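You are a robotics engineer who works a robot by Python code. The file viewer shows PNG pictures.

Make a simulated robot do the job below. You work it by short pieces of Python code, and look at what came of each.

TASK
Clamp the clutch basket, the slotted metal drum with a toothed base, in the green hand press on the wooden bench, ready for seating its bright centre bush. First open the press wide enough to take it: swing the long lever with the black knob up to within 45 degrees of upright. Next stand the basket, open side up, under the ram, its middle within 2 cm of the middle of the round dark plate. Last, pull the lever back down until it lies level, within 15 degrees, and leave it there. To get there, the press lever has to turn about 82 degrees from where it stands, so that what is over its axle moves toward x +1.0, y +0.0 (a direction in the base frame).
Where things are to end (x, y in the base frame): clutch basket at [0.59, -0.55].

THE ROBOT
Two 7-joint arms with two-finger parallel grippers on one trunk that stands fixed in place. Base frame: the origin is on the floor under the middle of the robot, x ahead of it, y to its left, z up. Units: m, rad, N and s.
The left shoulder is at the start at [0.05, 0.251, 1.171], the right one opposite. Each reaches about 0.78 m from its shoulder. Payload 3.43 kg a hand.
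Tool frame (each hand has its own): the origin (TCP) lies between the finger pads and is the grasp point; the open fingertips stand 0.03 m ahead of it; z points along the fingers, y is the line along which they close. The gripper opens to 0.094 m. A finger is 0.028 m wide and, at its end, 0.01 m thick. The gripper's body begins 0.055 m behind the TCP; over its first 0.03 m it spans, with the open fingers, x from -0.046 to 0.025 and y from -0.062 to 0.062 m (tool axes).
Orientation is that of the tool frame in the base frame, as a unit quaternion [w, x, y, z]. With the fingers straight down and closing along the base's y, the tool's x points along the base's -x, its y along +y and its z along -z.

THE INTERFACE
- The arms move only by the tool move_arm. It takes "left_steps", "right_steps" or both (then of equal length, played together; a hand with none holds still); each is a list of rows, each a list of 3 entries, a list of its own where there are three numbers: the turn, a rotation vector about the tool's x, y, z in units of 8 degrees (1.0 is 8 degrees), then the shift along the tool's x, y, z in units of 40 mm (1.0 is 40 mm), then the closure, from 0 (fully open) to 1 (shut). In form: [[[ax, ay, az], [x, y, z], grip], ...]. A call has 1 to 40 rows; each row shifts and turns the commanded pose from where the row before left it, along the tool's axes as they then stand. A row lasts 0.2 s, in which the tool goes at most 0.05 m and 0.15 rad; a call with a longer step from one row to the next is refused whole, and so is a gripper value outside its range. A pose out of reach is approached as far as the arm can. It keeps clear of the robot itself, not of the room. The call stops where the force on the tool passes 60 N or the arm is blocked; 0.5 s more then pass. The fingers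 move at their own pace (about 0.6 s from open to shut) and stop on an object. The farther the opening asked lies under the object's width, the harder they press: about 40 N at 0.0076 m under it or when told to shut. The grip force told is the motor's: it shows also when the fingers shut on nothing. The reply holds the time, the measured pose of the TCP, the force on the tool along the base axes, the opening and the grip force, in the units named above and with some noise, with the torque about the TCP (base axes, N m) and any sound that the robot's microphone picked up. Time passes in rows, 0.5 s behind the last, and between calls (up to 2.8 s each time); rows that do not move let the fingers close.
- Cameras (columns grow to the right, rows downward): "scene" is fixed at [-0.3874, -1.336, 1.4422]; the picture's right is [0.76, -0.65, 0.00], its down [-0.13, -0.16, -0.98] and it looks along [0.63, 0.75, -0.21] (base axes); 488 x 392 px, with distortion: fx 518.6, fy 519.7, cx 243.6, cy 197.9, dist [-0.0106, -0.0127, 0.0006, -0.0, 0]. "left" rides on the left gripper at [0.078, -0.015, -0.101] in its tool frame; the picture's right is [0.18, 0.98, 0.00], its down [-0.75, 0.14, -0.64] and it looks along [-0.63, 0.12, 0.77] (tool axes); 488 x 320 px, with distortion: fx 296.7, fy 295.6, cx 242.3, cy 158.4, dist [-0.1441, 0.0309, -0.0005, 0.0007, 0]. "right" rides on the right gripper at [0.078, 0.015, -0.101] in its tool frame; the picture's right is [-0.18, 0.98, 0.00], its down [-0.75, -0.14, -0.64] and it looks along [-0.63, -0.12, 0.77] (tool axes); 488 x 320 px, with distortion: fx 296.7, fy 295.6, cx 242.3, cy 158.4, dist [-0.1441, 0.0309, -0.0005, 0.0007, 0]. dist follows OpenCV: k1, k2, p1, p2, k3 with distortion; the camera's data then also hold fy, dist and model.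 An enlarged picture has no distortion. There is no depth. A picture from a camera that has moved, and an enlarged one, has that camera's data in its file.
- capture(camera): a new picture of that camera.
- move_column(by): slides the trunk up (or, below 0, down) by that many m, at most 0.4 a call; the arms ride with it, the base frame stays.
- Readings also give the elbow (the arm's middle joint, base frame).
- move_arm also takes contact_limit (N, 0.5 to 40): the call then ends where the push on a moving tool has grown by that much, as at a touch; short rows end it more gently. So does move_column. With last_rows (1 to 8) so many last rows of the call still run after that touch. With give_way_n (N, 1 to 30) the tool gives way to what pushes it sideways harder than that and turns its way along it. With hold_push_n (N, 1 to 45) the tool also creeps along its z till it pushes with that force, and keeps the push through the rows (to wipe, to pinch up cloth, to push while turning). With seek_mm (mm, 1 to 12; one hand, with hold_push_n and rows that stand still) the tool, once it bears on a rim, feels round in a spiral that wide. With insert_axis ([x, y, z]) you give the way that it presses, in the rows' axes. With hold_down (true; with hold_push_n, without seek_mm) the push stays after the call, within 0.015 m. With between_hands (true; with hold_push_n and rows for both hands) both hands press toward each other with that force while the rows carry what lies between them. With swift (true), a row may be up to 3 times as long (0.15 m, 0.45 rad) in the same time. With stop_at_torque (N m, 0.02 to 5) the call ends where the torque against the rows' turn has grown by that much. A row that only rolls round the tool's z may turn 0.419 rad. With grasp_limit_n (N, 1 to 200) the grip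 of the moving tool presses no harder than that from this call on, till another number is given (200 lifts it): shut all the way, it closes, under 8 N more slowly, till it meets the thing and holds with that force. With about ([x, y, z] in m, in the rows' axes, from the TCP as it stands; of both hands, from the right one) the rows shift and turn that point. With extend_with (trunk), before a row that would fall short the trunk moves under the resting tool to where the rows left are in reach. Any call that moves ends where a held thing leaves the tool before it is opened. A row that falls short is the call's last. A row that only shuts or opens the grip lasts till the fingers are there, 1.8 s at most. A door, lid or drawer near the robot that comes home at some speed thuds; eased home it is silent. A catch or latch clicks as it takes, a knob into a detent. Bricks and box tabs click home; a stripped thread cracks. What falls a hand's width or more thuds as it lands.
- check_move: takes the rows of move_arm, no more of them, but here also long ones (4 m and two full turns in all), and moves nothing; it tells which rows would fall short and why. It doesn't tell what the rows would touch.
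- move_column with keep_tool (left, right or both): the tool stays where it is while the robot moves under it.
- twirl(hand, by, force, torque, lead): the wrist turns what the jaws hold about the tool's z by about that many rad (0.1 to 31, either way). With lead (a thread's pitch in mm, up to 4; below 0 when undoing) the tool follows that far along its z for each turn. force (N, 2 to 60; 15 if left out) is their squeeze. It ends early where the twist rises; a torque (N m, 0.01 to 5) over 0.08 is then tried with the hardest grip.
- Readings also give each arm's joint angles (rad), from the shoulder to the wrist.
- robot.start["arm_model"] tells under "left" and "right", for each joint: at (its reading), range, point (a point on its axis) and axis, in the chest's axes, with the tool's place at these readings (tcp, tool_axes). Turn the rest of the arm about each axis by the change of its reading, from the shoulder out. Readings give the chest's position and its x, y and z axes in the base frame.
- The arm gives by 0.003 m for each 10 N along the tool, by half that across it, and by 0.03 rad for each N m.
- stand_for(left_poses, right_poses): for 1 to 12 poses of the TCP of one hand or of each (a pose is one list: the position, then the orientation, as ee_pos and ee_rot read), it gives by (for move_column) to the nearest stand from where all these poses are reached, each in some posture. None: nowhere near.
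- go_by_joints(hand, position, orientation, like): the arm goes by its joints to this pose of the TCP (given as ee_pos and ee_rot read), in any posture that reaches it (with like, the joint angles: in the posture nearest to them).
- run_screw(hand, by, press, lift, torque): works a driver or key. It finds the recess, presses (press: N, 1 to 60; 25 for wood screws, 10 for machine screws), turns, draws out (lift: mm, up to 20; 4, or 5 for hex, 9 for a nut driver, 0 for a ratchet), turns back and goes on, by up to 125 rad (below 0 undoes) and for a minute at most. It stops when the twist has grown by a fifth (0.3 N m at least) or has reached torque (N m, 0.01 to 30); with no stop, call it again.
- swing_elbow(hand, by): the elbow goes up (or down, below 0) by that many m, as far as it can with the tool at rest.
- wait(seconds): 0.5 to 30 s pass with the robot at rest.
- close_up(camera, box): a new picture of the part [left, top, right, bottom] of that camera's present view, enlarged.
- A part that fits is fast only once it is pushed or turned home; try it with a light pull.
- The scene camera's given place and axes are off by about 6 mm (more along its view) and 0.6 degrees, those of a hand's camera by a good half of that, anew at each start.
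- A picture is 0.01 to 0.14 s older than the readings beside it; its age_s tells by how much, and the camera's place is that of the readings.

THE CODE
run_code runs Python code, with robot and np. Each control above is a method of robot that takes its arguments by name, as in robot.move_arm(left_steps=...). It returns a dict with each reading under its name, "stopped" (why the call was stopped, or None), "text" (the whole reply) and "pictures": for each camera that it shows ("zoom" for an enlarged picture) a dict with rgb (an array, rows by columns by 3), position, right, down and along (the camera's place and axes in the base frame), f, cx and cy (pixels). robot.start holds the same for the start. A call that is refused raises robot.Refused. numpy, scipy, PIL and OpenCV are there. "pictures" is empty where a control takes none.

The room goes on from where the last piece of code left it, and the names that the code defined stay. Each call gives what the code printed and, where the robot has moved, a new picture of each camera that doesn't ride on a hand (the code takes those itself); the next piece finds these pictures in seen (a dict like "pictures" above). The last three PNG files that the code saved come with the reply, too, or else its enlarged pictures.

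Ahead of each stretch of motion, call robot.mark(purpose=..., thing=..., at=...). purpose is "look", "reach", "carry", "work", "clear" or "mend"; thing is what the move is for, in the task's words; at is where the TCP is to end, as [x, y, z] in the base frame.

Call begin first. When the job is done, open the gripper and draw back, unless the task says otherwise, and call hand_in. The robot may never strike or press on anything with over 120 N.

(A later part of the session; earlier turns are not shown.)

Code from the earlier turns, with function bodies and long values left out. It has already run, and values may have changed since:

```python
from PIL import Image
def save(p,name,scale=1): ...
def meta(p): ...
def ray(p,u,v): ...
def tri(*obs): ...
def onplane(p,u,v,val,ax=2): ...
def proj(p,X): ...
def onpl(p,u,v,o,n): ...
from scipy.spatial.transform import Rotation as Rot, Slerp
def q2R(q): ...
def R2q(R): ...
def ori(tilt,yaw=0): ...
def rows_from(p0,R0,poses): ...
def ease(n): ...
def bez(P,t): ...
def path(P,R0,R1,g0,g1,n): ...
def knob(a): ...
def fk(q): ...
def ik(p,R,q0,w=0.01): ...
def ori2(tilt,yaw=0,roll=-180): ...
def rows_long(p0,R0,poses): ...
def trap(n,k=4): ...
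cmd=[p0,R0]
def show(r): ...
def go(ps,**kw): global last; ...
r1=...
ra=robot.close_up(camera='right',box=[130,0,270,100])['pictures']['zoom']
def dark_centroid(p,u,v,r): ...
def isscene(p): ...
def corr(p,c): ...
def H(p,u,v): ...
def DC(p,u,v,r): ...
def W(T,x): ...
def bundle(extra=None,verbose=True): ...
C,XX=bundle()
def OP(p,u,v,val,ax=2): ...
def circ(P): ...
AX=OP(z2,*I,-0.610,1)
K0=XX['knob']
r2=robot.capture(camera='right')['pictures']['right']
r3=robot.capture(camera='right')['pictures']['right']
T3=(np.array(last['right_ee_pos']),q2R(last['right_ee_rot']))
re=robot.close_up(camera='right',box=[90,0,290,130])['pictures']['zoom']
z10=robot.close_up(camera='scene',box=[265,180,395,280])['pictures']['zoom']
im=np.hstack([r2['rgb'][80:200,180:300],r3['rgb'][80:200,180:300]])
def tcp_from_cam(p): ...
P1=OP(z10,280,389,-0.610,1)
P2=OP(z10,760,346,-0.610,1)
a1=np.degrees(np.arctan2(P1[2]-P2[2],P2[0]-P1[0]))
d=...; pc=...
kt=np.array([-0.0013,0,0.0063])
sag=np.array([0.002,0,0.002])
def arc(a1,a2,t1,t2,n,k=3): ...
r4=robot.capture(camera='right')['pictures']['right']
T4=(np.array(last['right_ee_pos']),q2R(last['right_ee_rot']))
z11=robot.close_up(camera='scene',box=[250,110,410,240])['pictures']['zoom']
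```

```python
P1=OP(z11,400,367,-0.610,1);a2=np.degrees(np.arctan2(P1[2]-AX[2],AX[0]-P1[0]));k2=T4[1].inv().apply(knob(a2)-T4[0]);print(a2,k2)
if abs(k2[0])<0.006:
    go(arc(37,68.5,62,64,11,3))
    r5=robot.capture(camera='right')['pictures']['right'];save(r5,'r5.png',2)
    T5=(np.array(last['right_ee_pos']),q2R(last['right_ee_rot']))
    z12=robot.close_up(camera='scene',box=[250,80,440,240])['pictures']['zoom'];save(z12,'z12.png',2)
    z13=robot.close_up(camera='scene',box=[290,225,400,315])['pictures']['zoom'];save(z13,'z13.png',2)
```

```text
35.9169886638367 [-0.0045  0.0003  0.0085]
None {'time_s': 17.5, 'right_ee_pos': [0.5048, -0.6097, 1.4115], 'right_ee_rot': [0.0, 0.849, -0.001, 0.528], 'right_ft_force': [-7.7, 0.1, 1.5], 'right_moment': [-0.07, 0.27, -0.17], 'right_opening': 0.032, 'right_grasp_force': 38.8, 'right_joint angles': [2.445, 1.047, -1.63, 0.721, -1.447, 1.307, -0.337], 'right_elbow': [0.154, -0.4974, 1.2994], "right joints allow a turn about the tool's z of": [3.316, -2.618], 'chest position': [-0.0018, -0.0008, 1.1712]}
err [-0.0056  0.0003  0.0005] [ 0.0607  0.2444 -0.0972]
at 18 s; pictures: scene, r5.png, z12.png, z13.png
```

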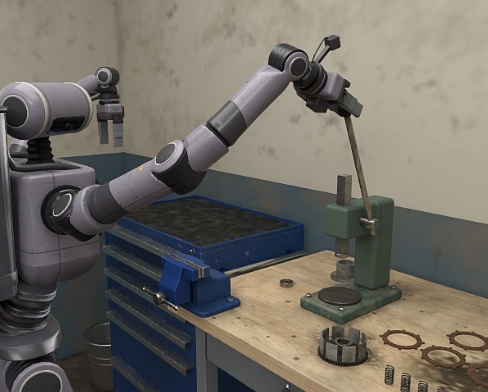

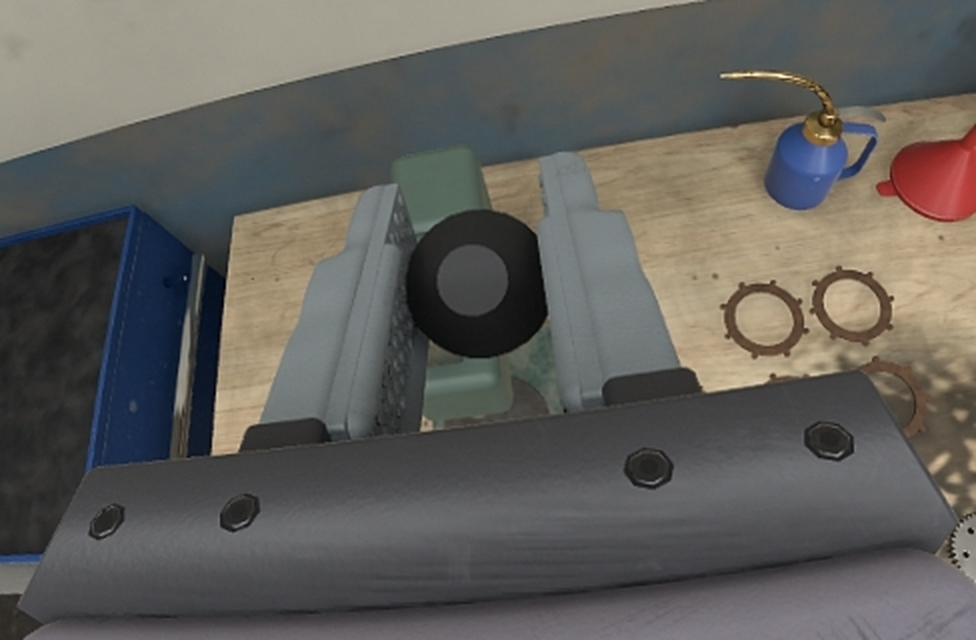

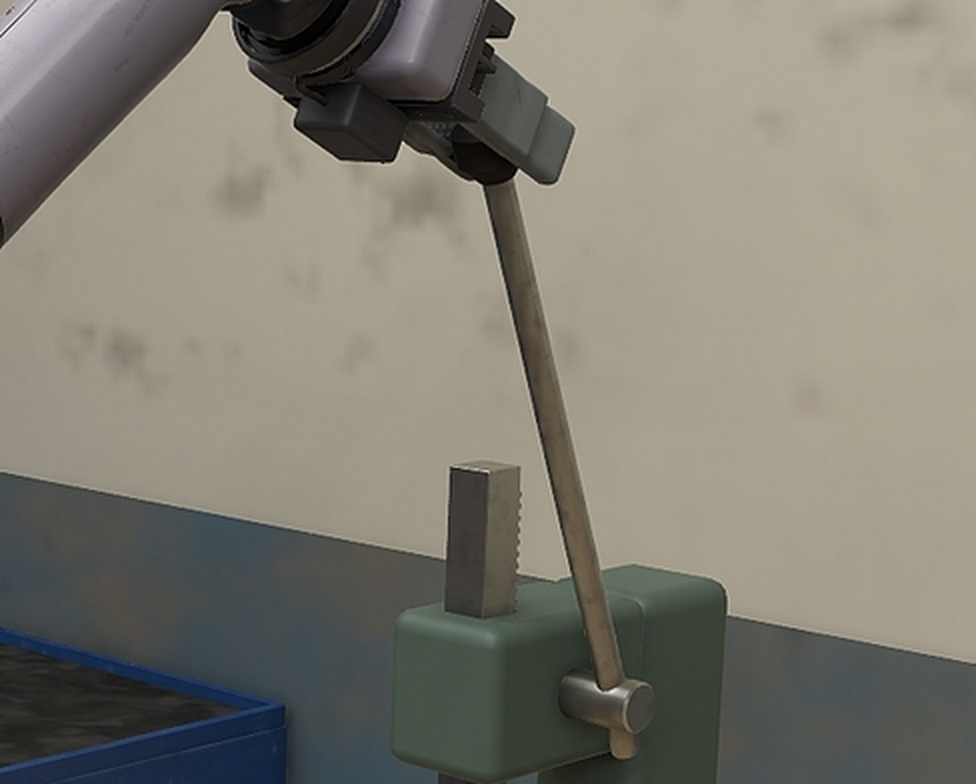

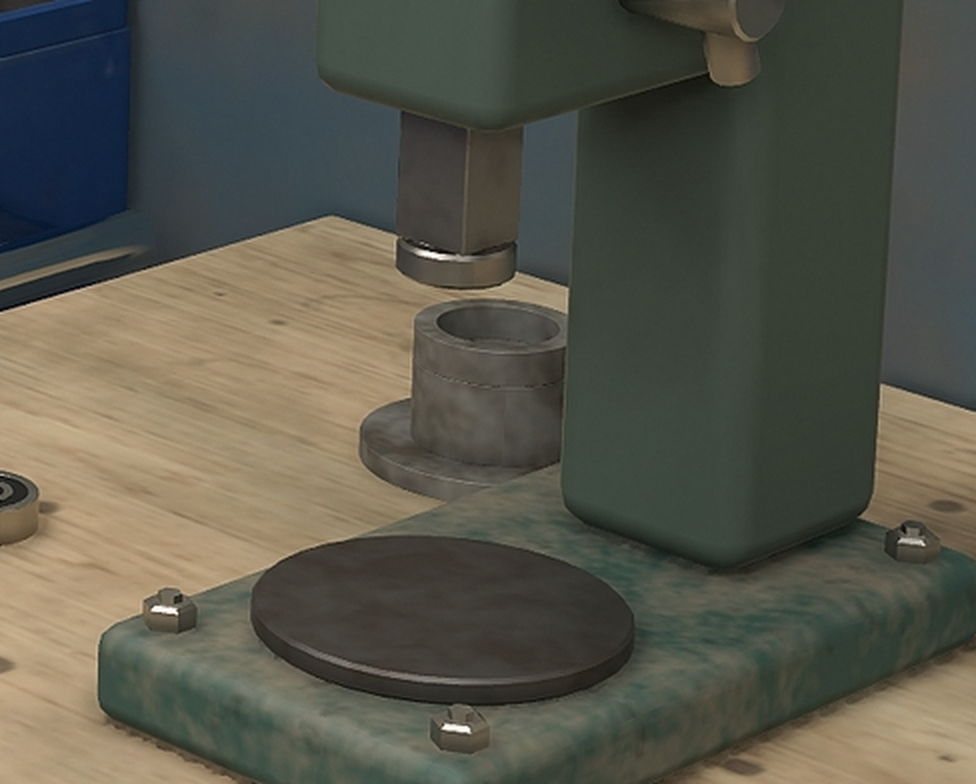

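```python
P1=OP(z12,501,200,-0.610,1);aUp=np.degrees(np.arctan2(P1[2]-AX[2],AX[0]-P1[0]));print(aUp,T5[1].inv().apply(knob(aUp)-T5[0]))
print('ram tip',OP(z13,456,270,-0.549,1))
print('head',OP(z13,480,130,-0.579,1),OP(z13,322,78,-0.519,1),OP(z13,600,102,-0.582,1))
for zp in (0.936,0.939):
    print('plate',zp,circ(np.array([OP(re,u,v,zp) for u,v in [(455,320),(470,250),(520,200),(625,161),(773,280),(490,400),(560,425),(640,414)]])))
Pt=np.array([XX[k] for k in XX if k[0]=='t']);BC,BR=circ(Pt);print(BC,BR)
ang=np.degrees(np.arctan2(Pt[:,1]-BC[1],Pt[:,0]-BC[0]));print((ang[0::2]+ang[1::2])/2)
def boxpts(c,h,R=np.eye(3),n=7):
    g=np.stack(np.meshgrid(*[np.linspace(-1,1,n)]*3),-1).reshape(-1,3);return (g*h)@R.T+c
Mt=np.array([[-0.1829,0.9832,0],[-0.7541,-0.1401,-0.6417],[-0.6308,-0.1174,0.767]]).T
parts={'body':boxpts([-0.0105,0,-0.08],[0.0355,0.062,0.025],n=11),'ring':boxpts([0,0,-0.165],[0.037,0.037,0.06]),'cam':boxpts([0.087,0.017,-0.112],[0.021,0.018,0.016],Mt),'brk':boxpts([0.065,0.01,-0.128],[0.035,0.012,0.02]),'fing':boxpts([0,0,-0.0125],[0.016,0.03,0.0425])}
def sdb(P,lo,hi):
    lo,hi=np.array(lo),np.array(hi);q=np.abs(P-(lo+hi)/2)-(hi-lo)/2;return np.linalg.norm(np.maximum(q,0),axis=1)+np.minimum(q.max(1),0)
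def sdc(P,a,b,r):
    t=np.clip((P-a)@(b-a)/((b-a)@(b-a)),0,1);return np.linalg.norm(P-a-t[:,None]*(b-a),axis=1)-r
obs={'head':lambda P:sdb(P,[0.56,-0.583,1.092],[0.66,-0.515,1.175]),'ram':lambda P:sdb(P,[0.575,-0.564,1.036],[0.605,-0.534,1.245]),'col':lambda P:sdb(P,[0.65,-0.583,0.92],[0.72,-0.515,1.175]),'lever':lambda P:sdc(P,AX,knob(aUp),0.008),'knob':lambda P:np.linalg.norm(P-knob(aUp),axis=1)-0.02}
def clear(p,R):
    out=[(round(float(f(R.apply(Q)+p).min()),4),k,o) for k,Q in parts.items() for o,f in obs.items()];return sorted(out)[:3]
def gpose(c,zrim,th,psi,d=0.0185):
    t=np.radians(th);h=np.array([np.cos(np.radians(psi)),np.sin(np.radians(psi)),0]);rad=np.array([h[1],-h[0],0])
    sap=(d*np.tan(t)-min(d/np.tan(t),0.028*np.cos(t)))/2
    s=sap-0.03*np.sin(t)+0.014*np.cos(t)
    return np.array([c[0],c[1],zrim-d+0.03*np.cos(t)+0.014*np.sin(t)])+s*h+0.0455*rad,ori2(th,psi)
PC=np.array([0.590,-0.549])
for th in (40,45,50):
    for psi in (0,-20,-37,-60,-82):
        print(th,psi,clear(*gpose(PC,0.981+0.015,th,psi)))
```

```text
67.15670981868931 [-0.0071  0.0003  0.006 ]
ram tip [ 0.5905 -0.549   1.0403]
head [ 0.561  -0.579   1.0942] [ 0.5646 -0.519   1.0952] [ 0.6093 -0.582   1.0939]
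plate 0.936 (array([ 0.5928, -0.5469]), np.float64(0.05524050426121051))
plate 0.939 (array([ 0.59  , -0.5476]), np.float64(0.05475712529621944))
[ 0.415  -0.7051] 0.046069252833236186
[144.5216  99.4086  54.1334   9.019  -36.2438 -81.314 ]
40 0 [(0.0015, 'fing', 'ram'), (0.0038, 'cam', 'head'), (0.0051, 'cam', 'lever')]
40 -20 [(-0.0011, 'cam', 'head'), (0.0014, 'brk', 'head'), (0.0057, 'fing', 'ram')]
40 -37 [(-0.0019, 'cam', 'head'), (-0.0004, 'brk', 'head'), (0.0052, 'body', 'head')]
40 -60 [(0.003, 'body', 'head'), (0.0048, 'cam', 'head'), (0.0062, 'ring', 'head')]
40 -82 [(0.0026, 'fing', 'ram'), (0.0083, 'body', 'head'), (0.0113, 'body', 'ram')]
45 0 [(0.0039, 'fing', 'ram'), (0.0052, 'cam', 'head'), (0.0095, 'brk', 'head')]
45 -20 [(0.0007, 'cam', 'head'), (0.0014, 'brk', 'head'), (0.0072, 'fing', 'ram')]
45 -37 [(0.0011, 'cam', 'head'), (0.0074, 'fing', 'ram'), (0.0097, 'brk', 'head')]
45 -60 [(0.0078, 'fing', 'ram'), (0.0103, 'cam', 'head'), (0.0108, 'body', 'head')]
45 -82 [(0.0033, 'fing', 'ram'), (0.013, 'cam', 'head'), (0.0154, 'brk', 'head')]
50 0 [(0.0059, 'fing', 'ram'), (0.0068, 'cam', 'head'), (0.0095, 'brk', 'head')]
50 -20 [(0.0011, 'cam', 'head'), (0.0082, 'fing', 'ram'), (0.0123, 'brk', 'head')]
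50 -37 [(0.0085, 'fing', 'ram'), (0.0097, 'cam', 'head'), (0.0158, 'body', 'ram')]
50 -60 [(0.0089, 'fing', 'ram'), (0.0156, 'cam', 'head'), (0.0165, 'body', 'ram')]
50 -82 [(0.0048, 'fing', 'ram'), (0.0145, 'cam', 'head'), (0.0171, 'brk', 'head')]
at 18 s; pictures: none, as the robot has not moved
```

```python
G,RG_=gpose(BC,0.9433,50,-36.0)
pre=G-0.04*RG_.apply([0,0,1])+[0,0,0.005]
zt=cmd[1].apply([0,0,1])
P=[cmd[0],cmd[0]+np.array([-0.20,0,0.04]),pre+np.array([-0.06,0.03,0.15]),pre]
def bezpath(P,n,k=4):
    tt=np.linspace(0,1,400);Q=np.array([bez(P,t) for t in tt]);s=np.r_[0,np.cumsum(np.linalg.norm(np.diff(Q,axis=0),axis=1))]
    u=trap(n,k);return [bez(P,np.interp(x*s[-1],s,tt)) for x in u],u
def sm(x): x=np.clip(x,0,1);return x*x*(3-2*x)
Q,u=bezpath(P,22);sl=Slerp([0,1],Rot.concatenate([cmd[1],RG_]))
gW=1-0.024/0.094
ps=[(q,sl(sm((x-0.08)/0.85)),0.3+(gW-0.3)*sm((x-0.25)/0.5)) for q,x in zip(Q,u)]
print(G,pre)
c=robot.check_move(right_steps=rows_from(*cmd,ps+[(G,RG_,gW)]));print(c['text'])
print([clear(p,R)[0] for p,R,g in ps[2:14]])
if c['text'].startswith('every'):
    robot.mark(purpose='clear',thing='press lever',at=cmd[0].tolist())
    go([(cmd[0],cmd[1],0.3)])
    robot.mark(purpose='reach',thing='clutch basket',at=G.tolist())
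    go(ps)
    r6=robot.capture(camera='right')['pictures']['right'];save(r6,'r6.png',2)
    T6=(np.array(last['right_ee_pos']),q2R(last['right_ee_rot']))
    z14=robot.close_up(camera='scene',box=[285,280,405,376])['pictures']['zoom'];save(z14,'z14.png',2)
```

```text
[ 0.3796 -0.7356  0.9548] [ 0.3548 -0.7176  0.9855]
every row is in reach
[(-0.0158, 'fing', 'knob'), (0.0061, 'fing', 'knob'), (0.0324, 'fing', 'knob'), (0.0588, 'fing', 'knob'), (0.0838, 'fing', 'knob'), (0.1082, 'fing', 'knob'), (0.1333, 'fing', 'knob'), (0.159, 'fing', 'knob'), (0.1772, 'fing', 'lever'), (0.1902, 'cam', 'knob'), (0.1993, 'cam', 'knob'), (0.2073, 'cam', 'knob')]
None {'time_s': 19.5, 'right_ee_pos': [0.5048, -0.6097, 1.4118], 'right_ee_rot': [0.0, 0.849, -0.001, 0.528], 'right_ft_force': [0.4, -0.1, -0.5], 'right_mean force': [-0.37, -0.15, -0.51], 'right_moment': [-0.02, 0.01, 0.01], 'right_opening': 0.0658, 'right_grasp_force': 0.1, 'right_joint angles': [2.45, 1.052, -1.632, 0.73, -1.449, 1.309, -0.333], 'right_elbow': [0.1564, -0.4987, 1.299], "right joints allow a turn about the tool's z of": [3.316, -2.618], 'chest position': [-0.0007, -0.0001, 1.1711]}
err [-0.0056  0.0003  0.0008] [ 0.0607  0.2444 -0.0972]
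None {'time_s': 24.2, 'right_ee_pos': [0.3543, -0.717, 0.9836], 'right_ee_rot': [0.13, 0.862, -0.278, 0.403], 'right_ft_force': [-0.1, -0.2, 0.1], 'right_moment': [0.01, 0.02, -0.01], 'right_opening': 0.0239, 'right_grasp_force': 0.0, 'right_joint angles': [2.45, 2.089, -2.211, 1.639, -2.22, 0.913, 0.34], 'right_elbow': [-0.0271, -0.5187, 1.064], "right joints allow a turn about the tool's z of": [2.967, -3.665], 'chest position': [-0.0007, -0.0001, 1.1712]}
err [-0.0005  0.0006 -0.0019] [-0.0697 -0.0913  0.249 ]
at 24 s; pictures: scene, r6.png, z14.png
```

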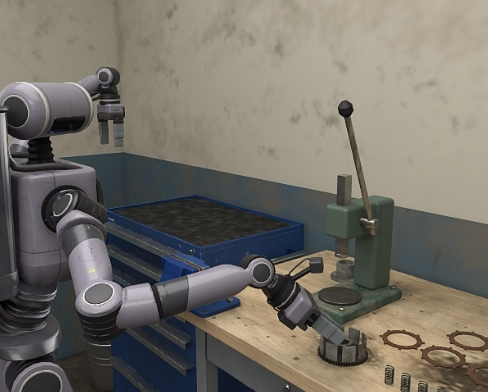

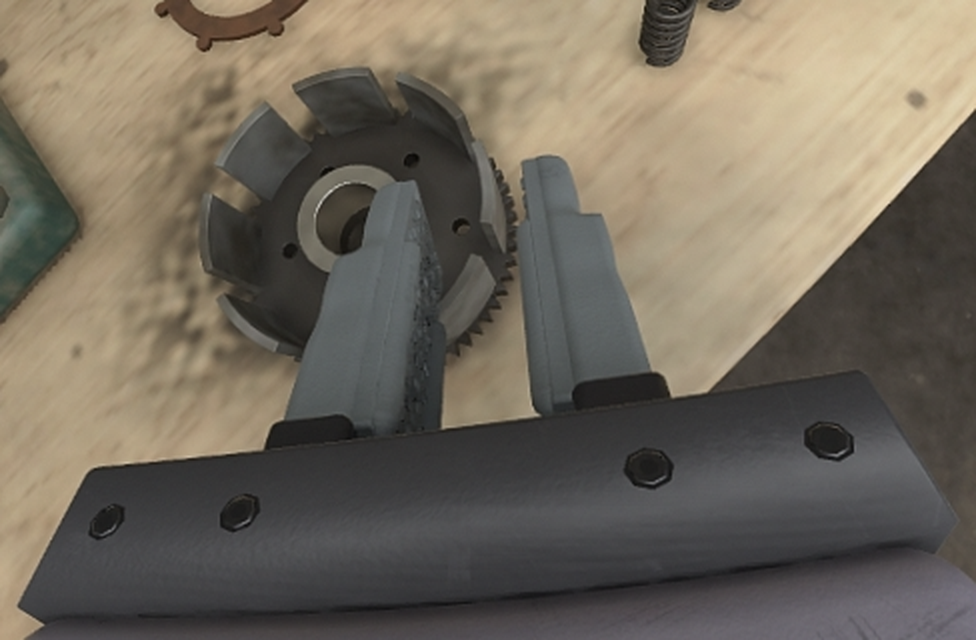

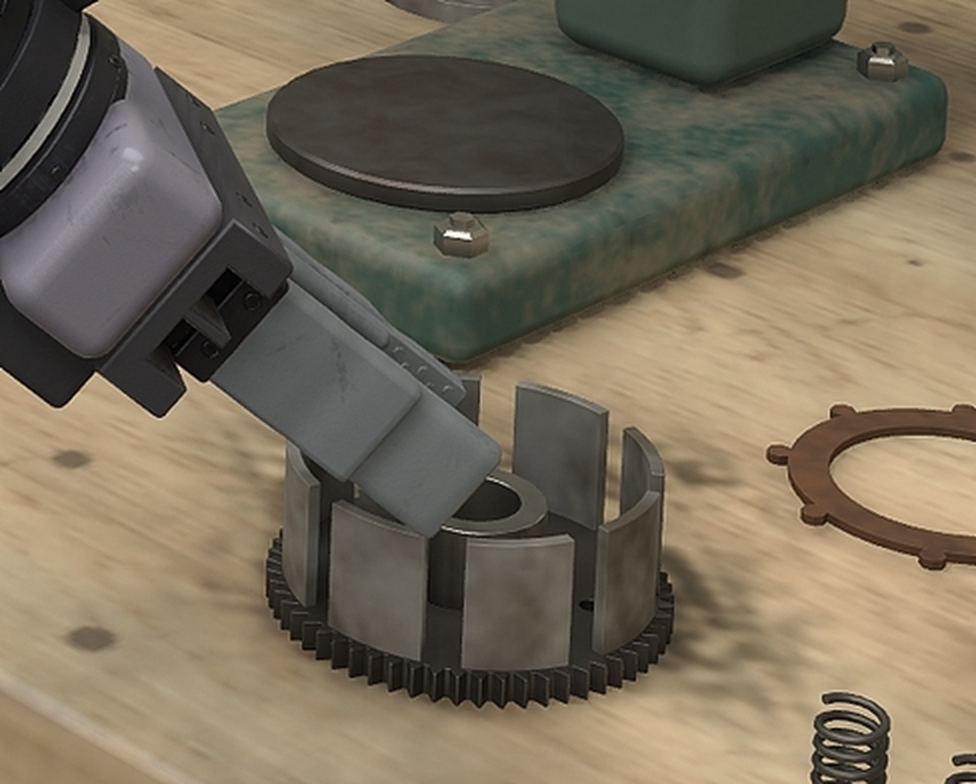

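```python
from PIL import ImageDraw
def overlay(p,lines,name,scale=2):
    im=Image.fromarray(p['rgb']);im=im.resize((im.width*scale,im.height*scale),Image.LANCZOS);d=ImageDraw.Draw(im)
    for P,col in lines:
        uv=(proj(corr(p,C),np.array(P))+0.5)*scale-0.5;d.line([tuple(x) for x in uv],fill=col,width=1)
    im.save(name)
def ring(c,r,z,a=0,b=360,n=40):
    t=np.radians(np.linspace(a,b,n));return np.c_[c[0]+r*np.cos(t),c[1]+r*np.sin(t),np.full(n,z)]
def fing(T,y): return [W(T,[x,y,z]) for x,z in [(0.014,-0.02),(0.014,0.03),(-0.014,0.03),(-0.014,-0.02)]]
Ls=[(ring(BC,0.0461,0.9433,9+45*i-16,9+45*i+16),'red') for i in range(8)]
rf=robot.close_up(camera='right',box=[90,20,320,200])['pictures']['zoom']
overlay(rf,Ls+[(fing(T6,0.012),'lime'),(fing(T6,-0.012),'lime'),(fing((G,RG_),0),'yellow')],'o1.png')
overlay(z14,Ls+[(fing(T6,0.021),'lime'),(fing((G,RG_),0.002),'yellow')],'o2.png')
```

```text
at 24 s; pictures: o1.png, o2.png
```

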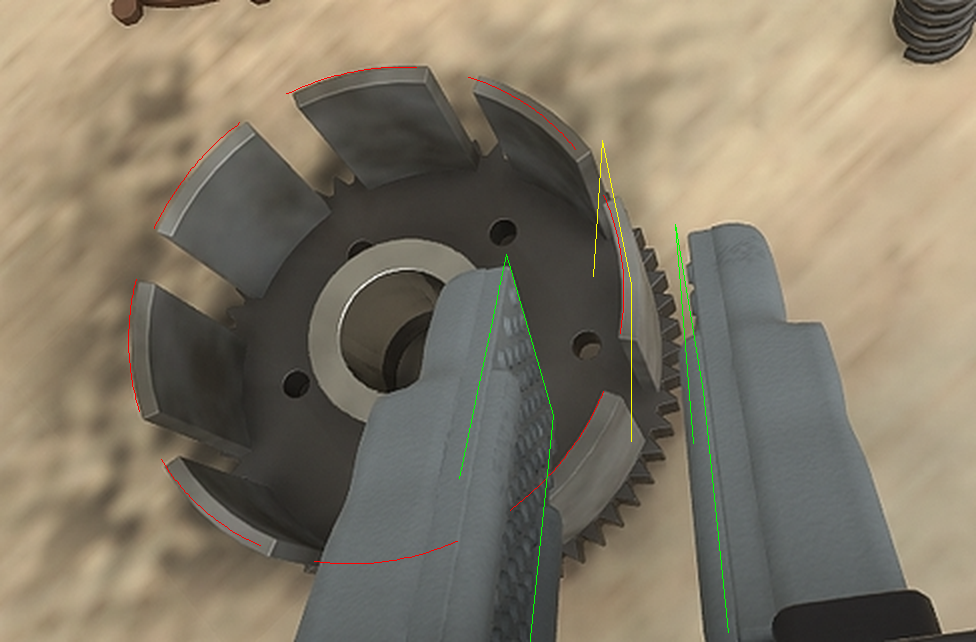

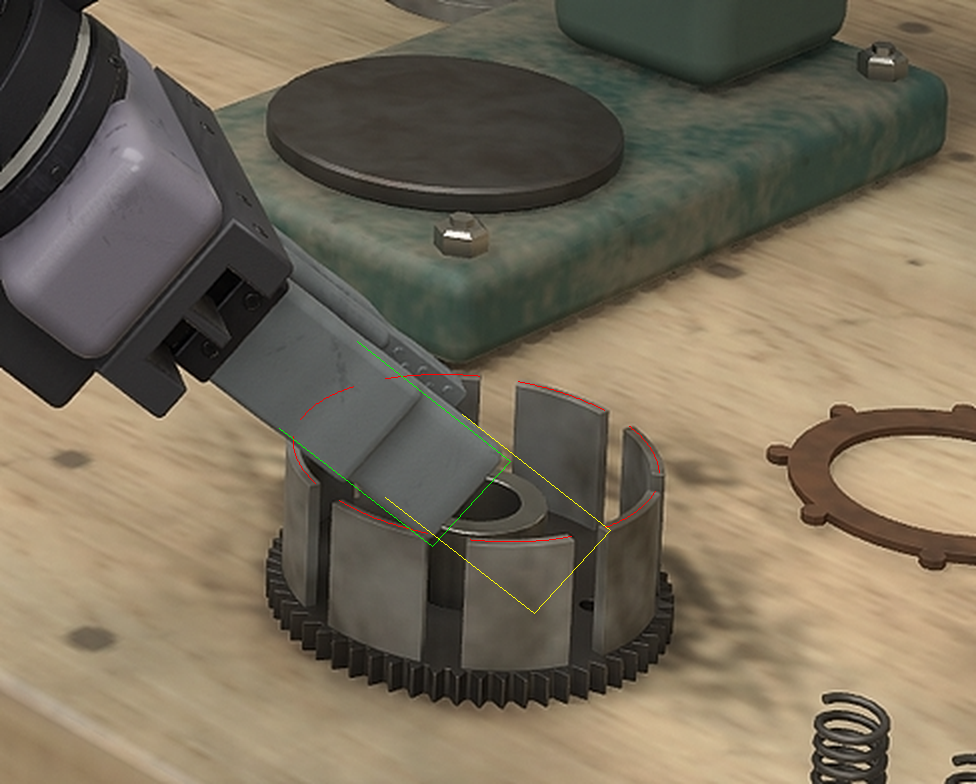

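```python
zt=RG_.apply([0,0,1])
G2=G+0.0025*zt+[0,0,0.0015]
ps=path([cmd[0],G2-0.015*zt+[0,0,0.004],G2],cmd[1],RG_,gW,gW,6)
r=go(ps,contact_limit=8)
if not r['stopped']:
    go([(G2,RG_,1)])
r7=robot.capture(camera='right')['pictures']['right'];save(r7,'r7.png',2)
T7=(np.array(last['right_ee_pos']),q2R(last['right_ee_rot']))
z15=robot.close_up(camera='scene',box=[285,280,405,376])['pictures']['zoom'];overlay(z15,Ls,'z15.png')
```

```text
None {'time_s': 26.6, 'right_ee_pos': [0.38, -0.736, 0.9525], 'right_ee_rot': [0.131, 0.861, -0.281, 0.403], 'right_ft_force': [-0.4, -0.6, 0.7], 'right_moment': [-0.01, -0.03, -0.01], 'right_opening': 0.0239, 'right_grasp_force': 0.0, 'right_joint angles': [2.546, 1.993, -2.429, 1.464, -2.208, 0.766, 0.375], 'right_elbow': [-0.0008, -0.5269, 1.0687], "right joints allow a turn about the tool's z of": [2.793, -3.665], 'chest position': [-0.0007, -0.0002, 1.1716]}
err [-0.0011  0.0007 -0.0022] [-0.0452 -0.1501 -0.1255]
None {'time_s': 27.4, 'right_ee_pos': [0.3799, -0.7361, 0.9525], 'right_ee_rot': [0.131, 0.861, -0.281, 0.403], 'right_ft_force': [-0.6, -0.6, -0.4], 'right_mean force': [0.19, 0.1, 0.05], 'right_moment': [-0.05, 0.02, -0.04], 'right_opening': 0.005, 'right_grasp_force': 40.3, 'right_joint angles': [2.546, 1.993, -2.429, 1.464, -2.21, 0.766, 0.375], 'right_elbow': [-0.0008, -0.5269, 1.0687], "right joints allow a turn about the tool's z of": [2.793, -3.665], 'chest position': [-0.0007, -0.0001, 1.1716]}
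err [-0.0012  0.0006 -0.0022] [-0.0452 -0.1501 -0.1255]
at 27 s; pictures: scene, r7.png, z15.png
```

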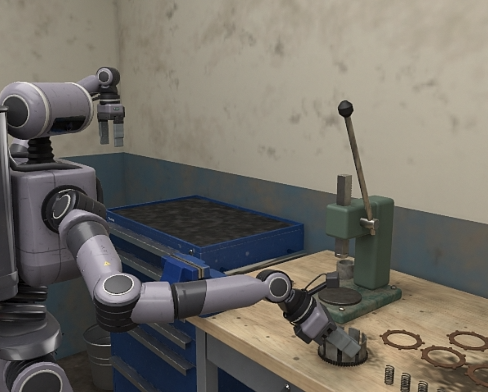

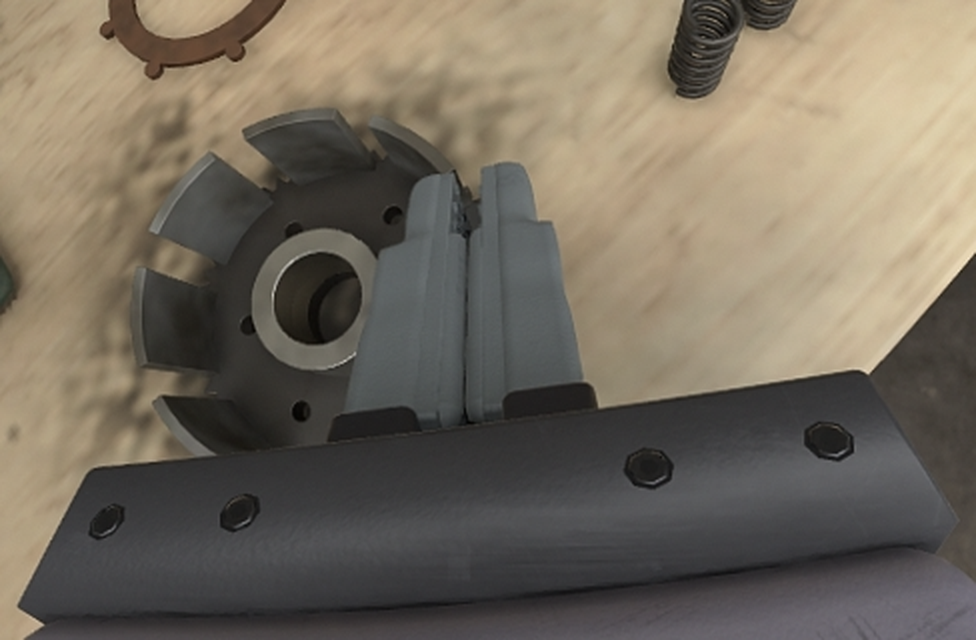

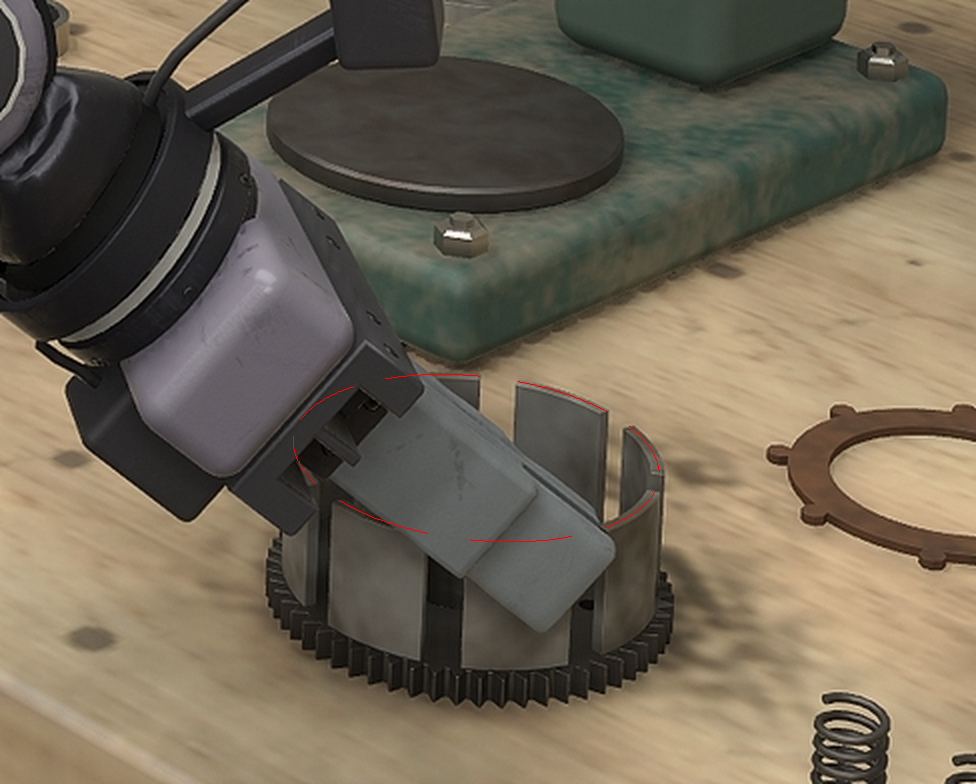

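```python
Gp,Rp=gpose(PC,0.981,50,-52)
robot.mark(purpose='carry',thing='clutch basket',at=Gp.tolist())
up=G2+np.array([0.012,0.02,0.06])
go(path([G2,G2+[0,0,0.045],up],RG_,RG_,1,1,8))
r8=robot.capture(camera='right')['pictures']['right'];save(r8,'r8.png',2)
T8=(np.array(last['right_ee_pos']),q2R(last['right_ee_rot']))
def carried(T): return [(W(T,T7[1].inv().apply(P-T7[0])),c) for P,c in Ls+[(ring(BC,0.052,0.9014),'cyan')]]
z16=robot.close_up(camera='scene',box=[280,260,400,356])['pictures']['zoom'];overlay(z16,carried(T8),'z16.png')
```

```text
None {'time_s': 30.0, 'right_ee_pos': [0.3934, -0.7152, 1.0113], 'right_ee_rot': [0.13, 0.863, -0.281, 0.4], 'right_ft_force': [-1.0, 0.6, -7.7], 'right_moment': [-0.21, 0.28, 0.0], 'right_opening': 0.0051, 'right_grasp_force': 40.3, 'right_joint angles': [2.445, 1.915, -2.258, 1.571, -2.185, 0.916, 0.459], 'right_elbow': [0.0059, -0.5356, 1.0969], "right joints allow a turn about the tool's z of": [2.793, -3.665], 'chest position': [0.0006, -0.0011, 1.1727]}
err [ 0.0003  0.0015 -0.0034] [ 0.1797  0.2062 -0.0602]
at 30 s; pictures: scene, r8.png, z16.png
```

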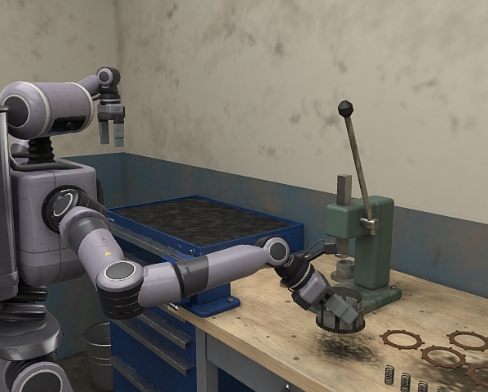

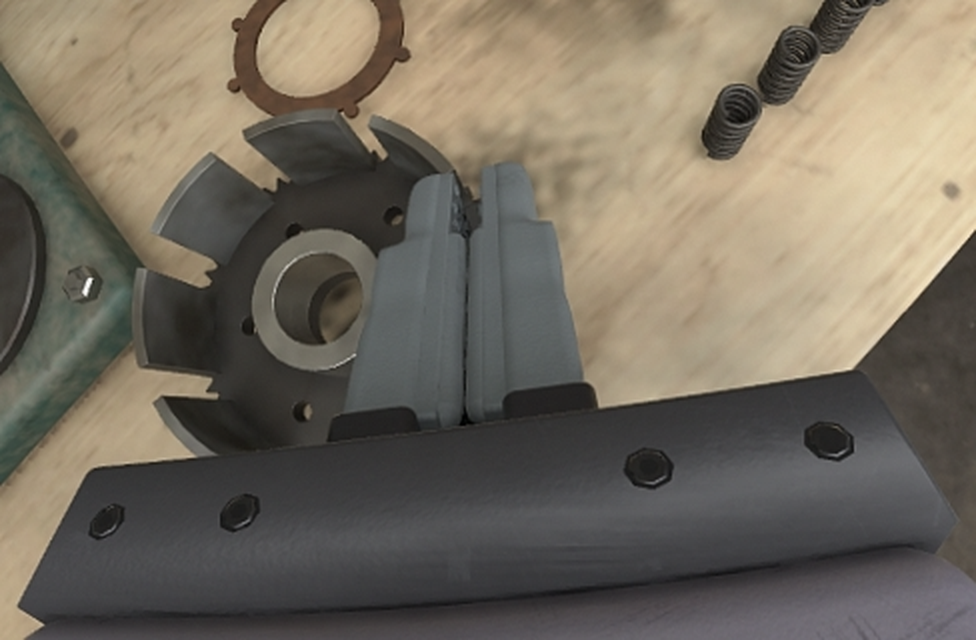

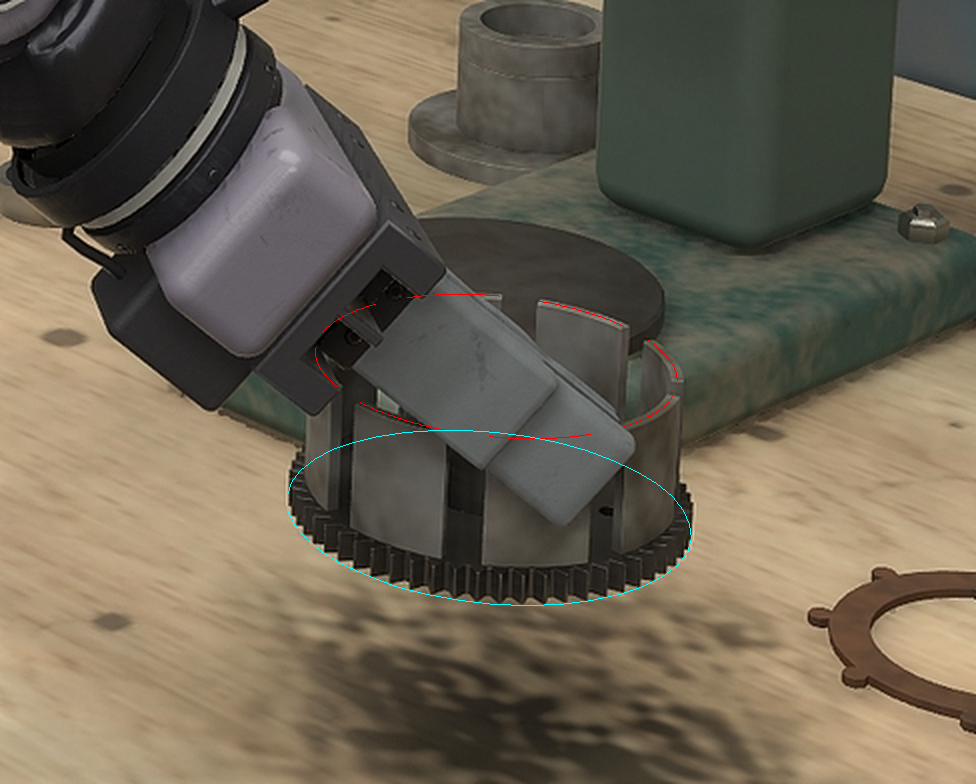

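```python
bt=T7[1].inv().apply(np.array([BC[0]-0.0006,BC[1]-0.0003,0.9014])-T7[0])
PC=np.array([0.5905,-0.5485])
Gp=np.array([*PC,0.939])-Rp.apply(bt)
hov=Gp+[0,0,0.012]
Q,u=bezpath([cmd[0],cmd[0]+[0.04,0.07,0],hov+[-0.07,-0.02,0.008],hov],15,4)
sl=Slerp([0,1],Rot.concatenate([cmd[1],Rp]))
ps=[(q,sl(sm(x/0.8)),1) for q,x in zip(Q,u)]
c=robot.check_move(right_steps=rows_from(*cmd,ps+[(Gp,Rp,1)]));print(c['text'],Gp)
for p,R,g in ps[5:]: print(p+R.apply(bt),clear(p,R)[:2])
q=np.array(last['right_joint angles'])
for p,R,g in ps[::2]: q,e=ik(p,R,q)
print(q,fk(q)[2][[3,5]])
```

```text
every row is in reach [ 0.549  -0.5687  0.9902]
[ 0.4751 -0.6231  0.962 ] [(0.1025, 'body', 'head'), (0.1167, 'body', 'ram')]
[ 0.4892 -0.6095  0.961 ] [(0.0874, 'body', 'head'), (0.099, 'body', 'ram')]
[ 0.5041 -0.5968  0.9599] [(0.0721, 'body', 'head'), (0.0821, 'body', 'ram')]
[ 0.5198 -0.5848  0.9585] [(0.0572, 'body', 'head'), (0.065, 'body', 'ram')]
[ 0.5363 -0.5737  0.9569] [(0.0437, 'body', 'head'), (0.0476, 'body', 'ram')]
[ 0.5535 -0.5636  0.9551] [(0.0307, 'body', 'head'), (0.0314, 'body', 'ram')]
[ 0.5693 -0.556   0.9534] [(0.0219, 'body', 'ram'), (0.0238, 'body', 'head')]
[ 0.581  -0.5515  0.9521] [(0.0169, 'fing', 'ram'), (0.0183, 'body', 'ram')]
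[ 0.5881 -0.5492  0.9513] [(0.0117, 'fing', 'ram'), (0.0153, 'cam', 'head')]
[ 0.5905 -0.5485  0.951 ] [(0.0097, 'fing', 'ram'), (0.0129, 'cam', 'head')]
[ 2.0496  1.056  -2.4323  1.4747 -2.256   1.0148  1.6468] [[ 0.1957 -0.5039  1.231 ]
 [ 0.4594 -0.454   1.1243]]
at 30 s; pictures: scene
```

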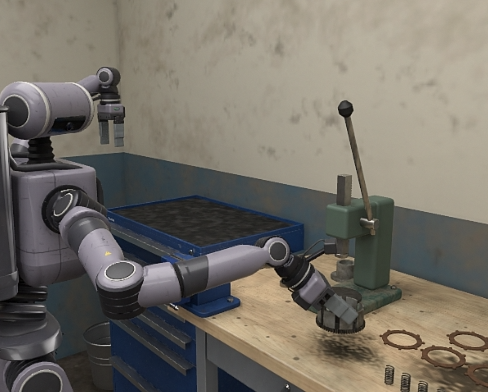

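```python
hov=Gp+[0,0,0.014]
Q,u=bezpath([cmd[0],cmd[0]+[0.04,0.07,0],hov+[-0.07,-0.02,0.008],hov],16,5)
ps=[(q,sl(sm(x/0.8)),1) for q,x in zip(Q,u)]
robot.mark(purpose='carry',thing='clutch basket',at=Gp.tolist())
go(ps)
r9=robot.capture(camera='right')['pictures']['right']
T9=(np.array(last['right_ee_pos']),q2R(last['right_ee_rot']))
print('basket',W(T9,bt))
overlay(r9,carried(T9)+[(ring(PC,0.0548,0.939),'yellow')],'r9.png')
z17=robot.close_up(camera='scene',box=[270,195,420,320])['pictures']['zoom'];overlay(z17,carried(T9)+[(ring(PC,0.0548,0.939),'yellow')],'z17.png')
```

```text
None {'time_s': 33.7, 'right_ee_pos': [0.5472, -0.5688, 1.0024], 'right_ee_rot': [0.184, 0.816, -0.395, 0.379], 'right_ft_force': [0.6, 0.7, -6.9], 'right_moment': [-0.14, 0.27, 0.0], 'right_opening': 0.0051, 'right_grasp_force': 40.0, 'right_joint angles': [1.845, 1.152, -2.1, 1.496, -2.349, 1.115, 1.541], 'right_elbow': [0.1835, -0.5157, 1.1992], "right joints allow a turn about the tool's z of": [1.571, -4.712], 'chest position': [0.0008, -0.0009, 1.1722]}
err [-0.0018 -0.0001 -0.0018] [0.0865 0.132  0.3162]
basket [ 0.5884 -0.5483  0.9512]
at 34 s; pictures: scene, r9.png, z17.png
```

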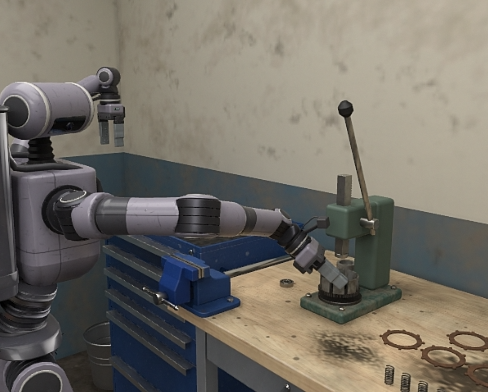

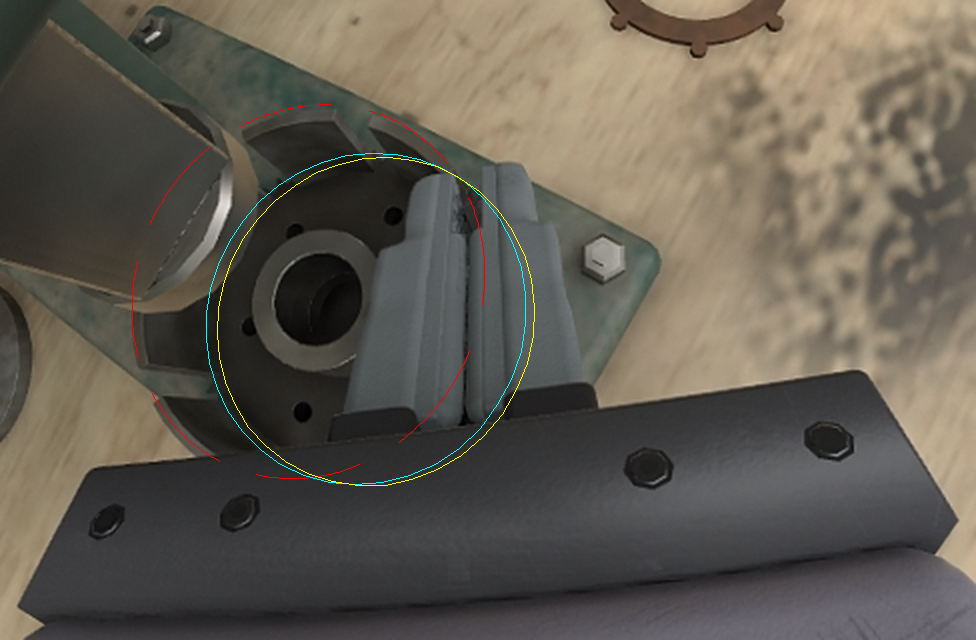

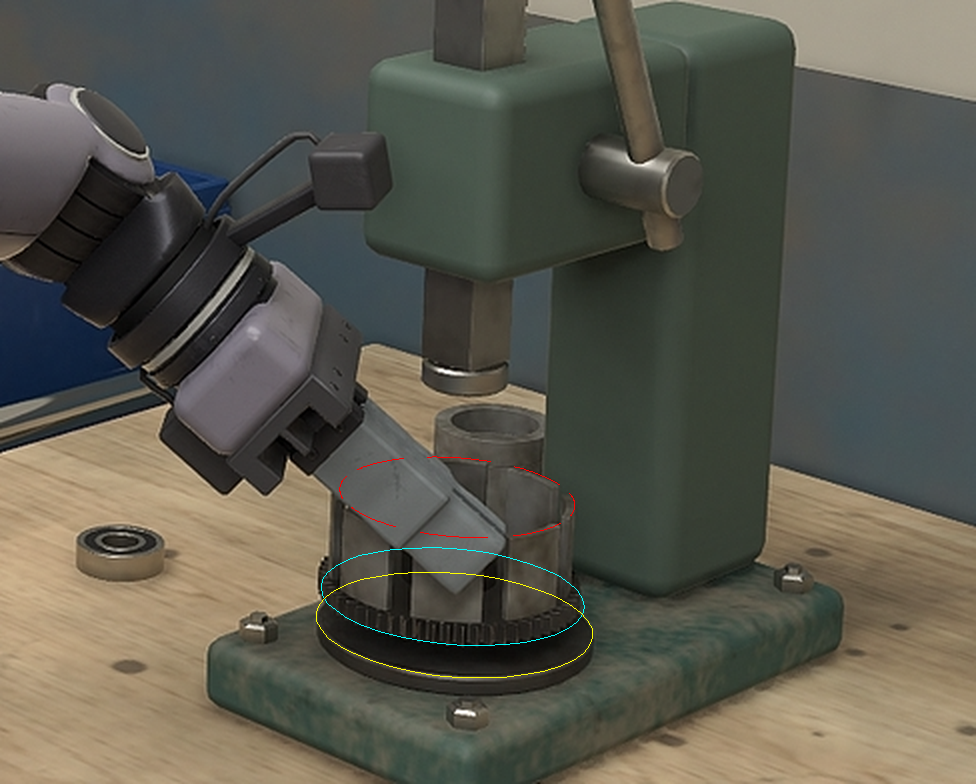

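```python
tgt=Gp+[0.0025,-0.0003,-0.0015]
r=go(path([cmd[0],cmd[0]+[0.0025,0,-0.005],tgt],Rp,Rp,1,1,7),contact_limit=7)
T10=(np.array(last['right_ee_pos']),q2R(last['right_ee_rot']))
print('basket',W(T10,bt))
z18=robot.close_up(camera='scene',box=[295,245,385,317])['pictures']['zoom'];save(z18,'z18.png',2)
```

```text
None {'time_s': 35.2, 'right_ee_pos': [0.5506, -0.5683, 0.9896], 'right_ee_rot': [0.183, 0.815, -0.396, 0.381], 'right_ft_force': [-2.0, 0.7, -0.6], 'right_moment': [-0.29, 0.15, -0.02], 'right_opening': 0.0051, 'right_grasp_force': 40.5, 'right_joint angles': [1.808, 1.136, -2.101, 1.475, -2.368, 1.089, 1.574], 'right_elbow': [0.1873, -0.5116, 1.1951], "right joints allow a turn about the tool's z of": [1.571, -4.712], 'chest position': [-0.0001, -0.0001, 1.1712]}
err [-0.0009  0.0007  0.0009] [ 0.1111 -0.165   0.2633]
basket [ 0.5921 -0.5478  0.9386]
at 35 s; pictures: scene, z18.png
```

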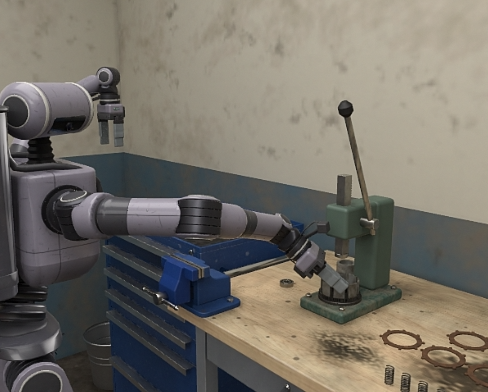

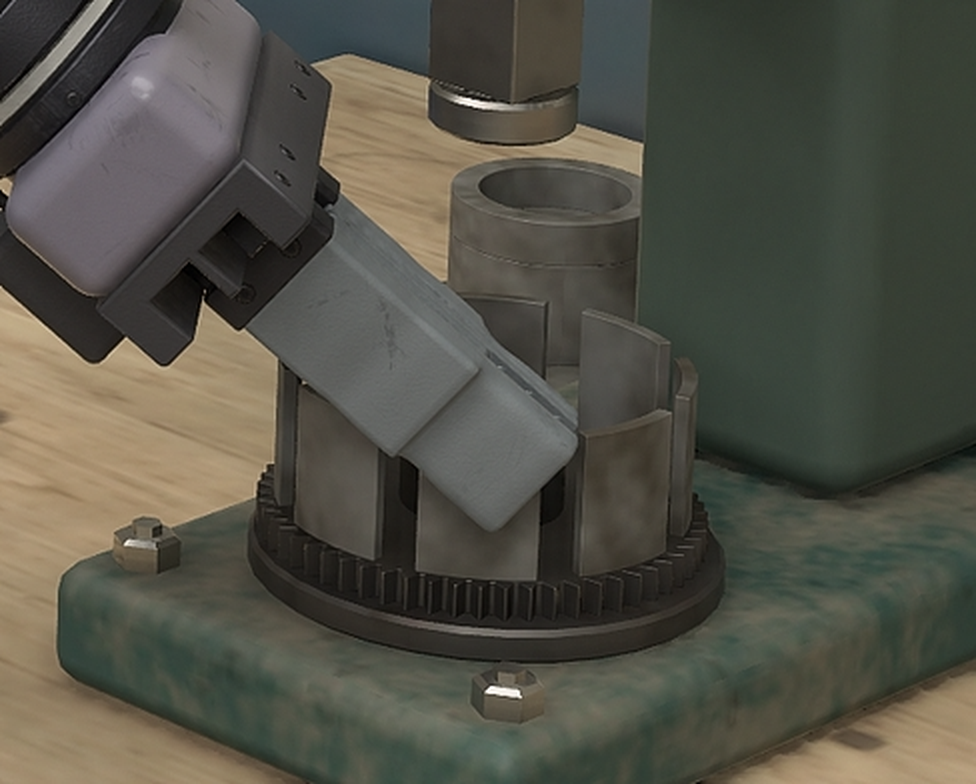

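```python
zt=Rp.apply([0,0,1])
back=cmd[0]-0.055*zt+[0,0,0.006]
ps0=[(cmd[0],Rp,gW)]+path([cmd[0],cmd[0]-0.02*zt+[0,0,0.005],back],Rp,Rp,gW,gW,5)
kt=np.array([-0.003,0,0.004]);Rk=ori2(64)
Kp=knob(aUp)-Rk.apply(kt)+[0.001,0,0.001]
Q,u=bezpath([back,back+[-0.12,0.03,0.12],Kp+[-0.20,0,0.0],Kp],24,4)
sl=Slerp([0,1],Rot.concatenate([Rp,Rk]))
ps1=[(q,sl(sm((x-0.05)/0.7)),gW+(0.25-gW)*sm((x-0.15)/0.4)) for q,x in zip(Q,u)]
print(robot.check_move(right_steps=rows_from(*cmd,ps0+ps1))['text'])
for p,R,g in ps0+ps1: print(p,round(g,2),clear(p,R)[:2])
robot.mark(purpose='clear',thing='clutch basket',at=back.tolist())
go(ps0)
r10=robot.capture(camera='right')['pictures']['right'];save(r10,'r10.png',2)
z19=robot.close_up(camera='scene',box=[300,90,400,170])['pictures']['zoom']
t=np.linspace(0,2*np.pi,30)
overlay(z19,[(knob(aUp)+0.017*(np.outer(np.cos(t),z19['right'])+np.outer(np.sin(t),z19['down'])),'red')],'z19.png')
```

```text
every row is in reach
[ 0.5515 -0.569   0.9887] 0.74 [(0.0104, 'cam', 'head'), (0.0132, 'body', 'ram')]
[ 0.5497 -0.5666  0.9921] 0.74 [(0.0122, 'cam', 'head'), (0.0158, 'fing', 'ram')]
[ 0.5442 -0.5596  1.0017] 0.74 [(0.0143, 'fing', 'ram'), (0.0177, 'cam', 'head')]
[ 0.5361 -0.5493  1.0145] 0.74 [(0.0131, 'fing', 'ram'), (0.0257, 'cam', 'head')]
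[ 0.5287 -0.5398  1.0256] 0.74 [(0.0122, 'fing', 'ram'), (0.0286, 'body', 'head')]
[ 0.5256 -0.5358  1.03  ] 0.74 [(0.0126, 'fing', 'ram'), (0.0319, 'body', 'head')]
[ 0.5234 -0.5353  1.0322] 0.74 [(0.0131, 'fing', 'ram'), (0.0333, 'body', 'head')]
[ 0.517  -0.5339  1.0388] 0.74 [(0.0145, 'fing', 'ram'), (0.0357, 'fing', 'head')]
[ 0.5067 -0.5321  1.0503] 0.74 [(0.0242, 'fing', 'ram'), (0.0363, 'fing', 'head')]
[ 0.4927 -0.5307  1.0669] 0.74 [(0.0376, 'fing', 'head'), (0.038, 'fing', 'ram')]
[ 0.4777 -0.5304  1.0867] 0.74 [(0.0396, 'fing', 'head'), (0.0528, 'fing', 'ram')]
[ 0.4636 -0.5313  1.1072] 0.72 [(0.0516, 'fing', 'head'), (0.0666, 'fing', 'ram')]
[ 0.4504 -0.5333  1.1282] 0.67 [(0.0645, 'fing', 'head'), (0.0795, 'fing', 'ram')]
[ 0.4383 -0.5362  1.1497] 0.59 [(0.0767, 'fing', 'head'), (0.0918, 'fing', 'ram')]
[ 0.4272 -0.5399  1.1716] 0.5 [(0.0883, 'fing', 'head'), (0.1033, 'fing', 'ram')]
[ 0.4172 -0.5443  1.194 ] 0.41 [(0.1006, 'fing', 'head'), (0.1142, 'fing', 'ram')]
[ 0.4085 -0.5494  1.2167] 0.33 [(0.1164, 'fing', 'head'), (0.1242, 'fing', 'ram')]
[ 0.4013 -0.5551  1.2398] 0.27 [(0.1302, 'fing', 'lever'), (0.1323, 'cam', 'knob')]
[ 0.3958 -0.5614  1.2632] 0.25 [(0.1233, 'fing', 'lever'), (0.1331, 'cam', 'knob')]
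[ 0.3925 -0.5683  1.2869] 0.25 [(0.1146, 'fing', 'lever'), (0.1232, 'fing', 'knob')]
[ 0.3918 -0.5756  1.3106] 0.25 [(0.1032, 'fing', 'knob'), (0.1037, 'fing', 'lever')]
[ 0.3948 -0.5833  1.3341] 0.25 [(0.0836, 'fing', 'knob'), (0.0907, 'fing', 'lever')]
[ 0.4024 -0.5909  1.3564] 0.25 [(0.0637, 'fing', 'knob'), (0.0745, 'fing', 'lever')]
[ 0.4157 -0.5979  1.3762] 0.25 [(0.0427, 'fing', 'knob'), (0.0547, 'fing', 'lever')]
[ 0.4344 -0.6036  1.3914] 0.25 [(0.0201, 'fing', 'knob'), (0.0321, 'fing', 'lever')]
[ 0.4568 -0.6074  1.4013] 0.25 [(-0.0035, 'fing', 'knob'), (0.0085, 'fing', 'lever')]
[ 0.4779 -0.6092  1.406 ] 0.25 [(-0.0174, 'fing', 'knob'), (-0.0061, 'fing', 'lever')]
[ 0.4934 -0.6099  1.4076] 0.25 [(-0.0181, 'fing', 'knob'), (-0.0077, 'fing', 'lever')]
[ 0.5027 -0.61    1.4079] 0.25 [(-0.0148, 'fing', 'knob'), (-0.0075, 'fing', 'lever')]
[ 0.5058 -0.61    1.4079] 0.25 [(-0.0179, 'fing', 'knob'), (-0.0073, 'fing', 'lever')]
None {'time_s': 38.6, 'right_ee_pos': [0.5254, -0.5345, 1.0297], 'right_ee_rot': [0.185, 0.814, -0.398, 0.38], 'right_ft_force': [-0.3, 0.0, 0.0], 'right_moment': [0.02, -0.02, -0.02], 'right_opening': 0.0238, 'right_grasp_force': 0.1, 'right_joint angles': [1.899, 1.203, -2.056, 1.677, -2.368, 1.278, 1.576], 'right_elbow': [0.1687, -0.5225, 1.2005], "right joints allow a turn about the tool's z of": [1.396, -4.712], 'chest position': [0.0, -0.0001, 1.1711]}
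err [-0.0002  0.0013 -0.0003] [ 0.0357 -0.0666 -0.0773]
at 39 s; pictures: scene, r10.png, z19.png
```

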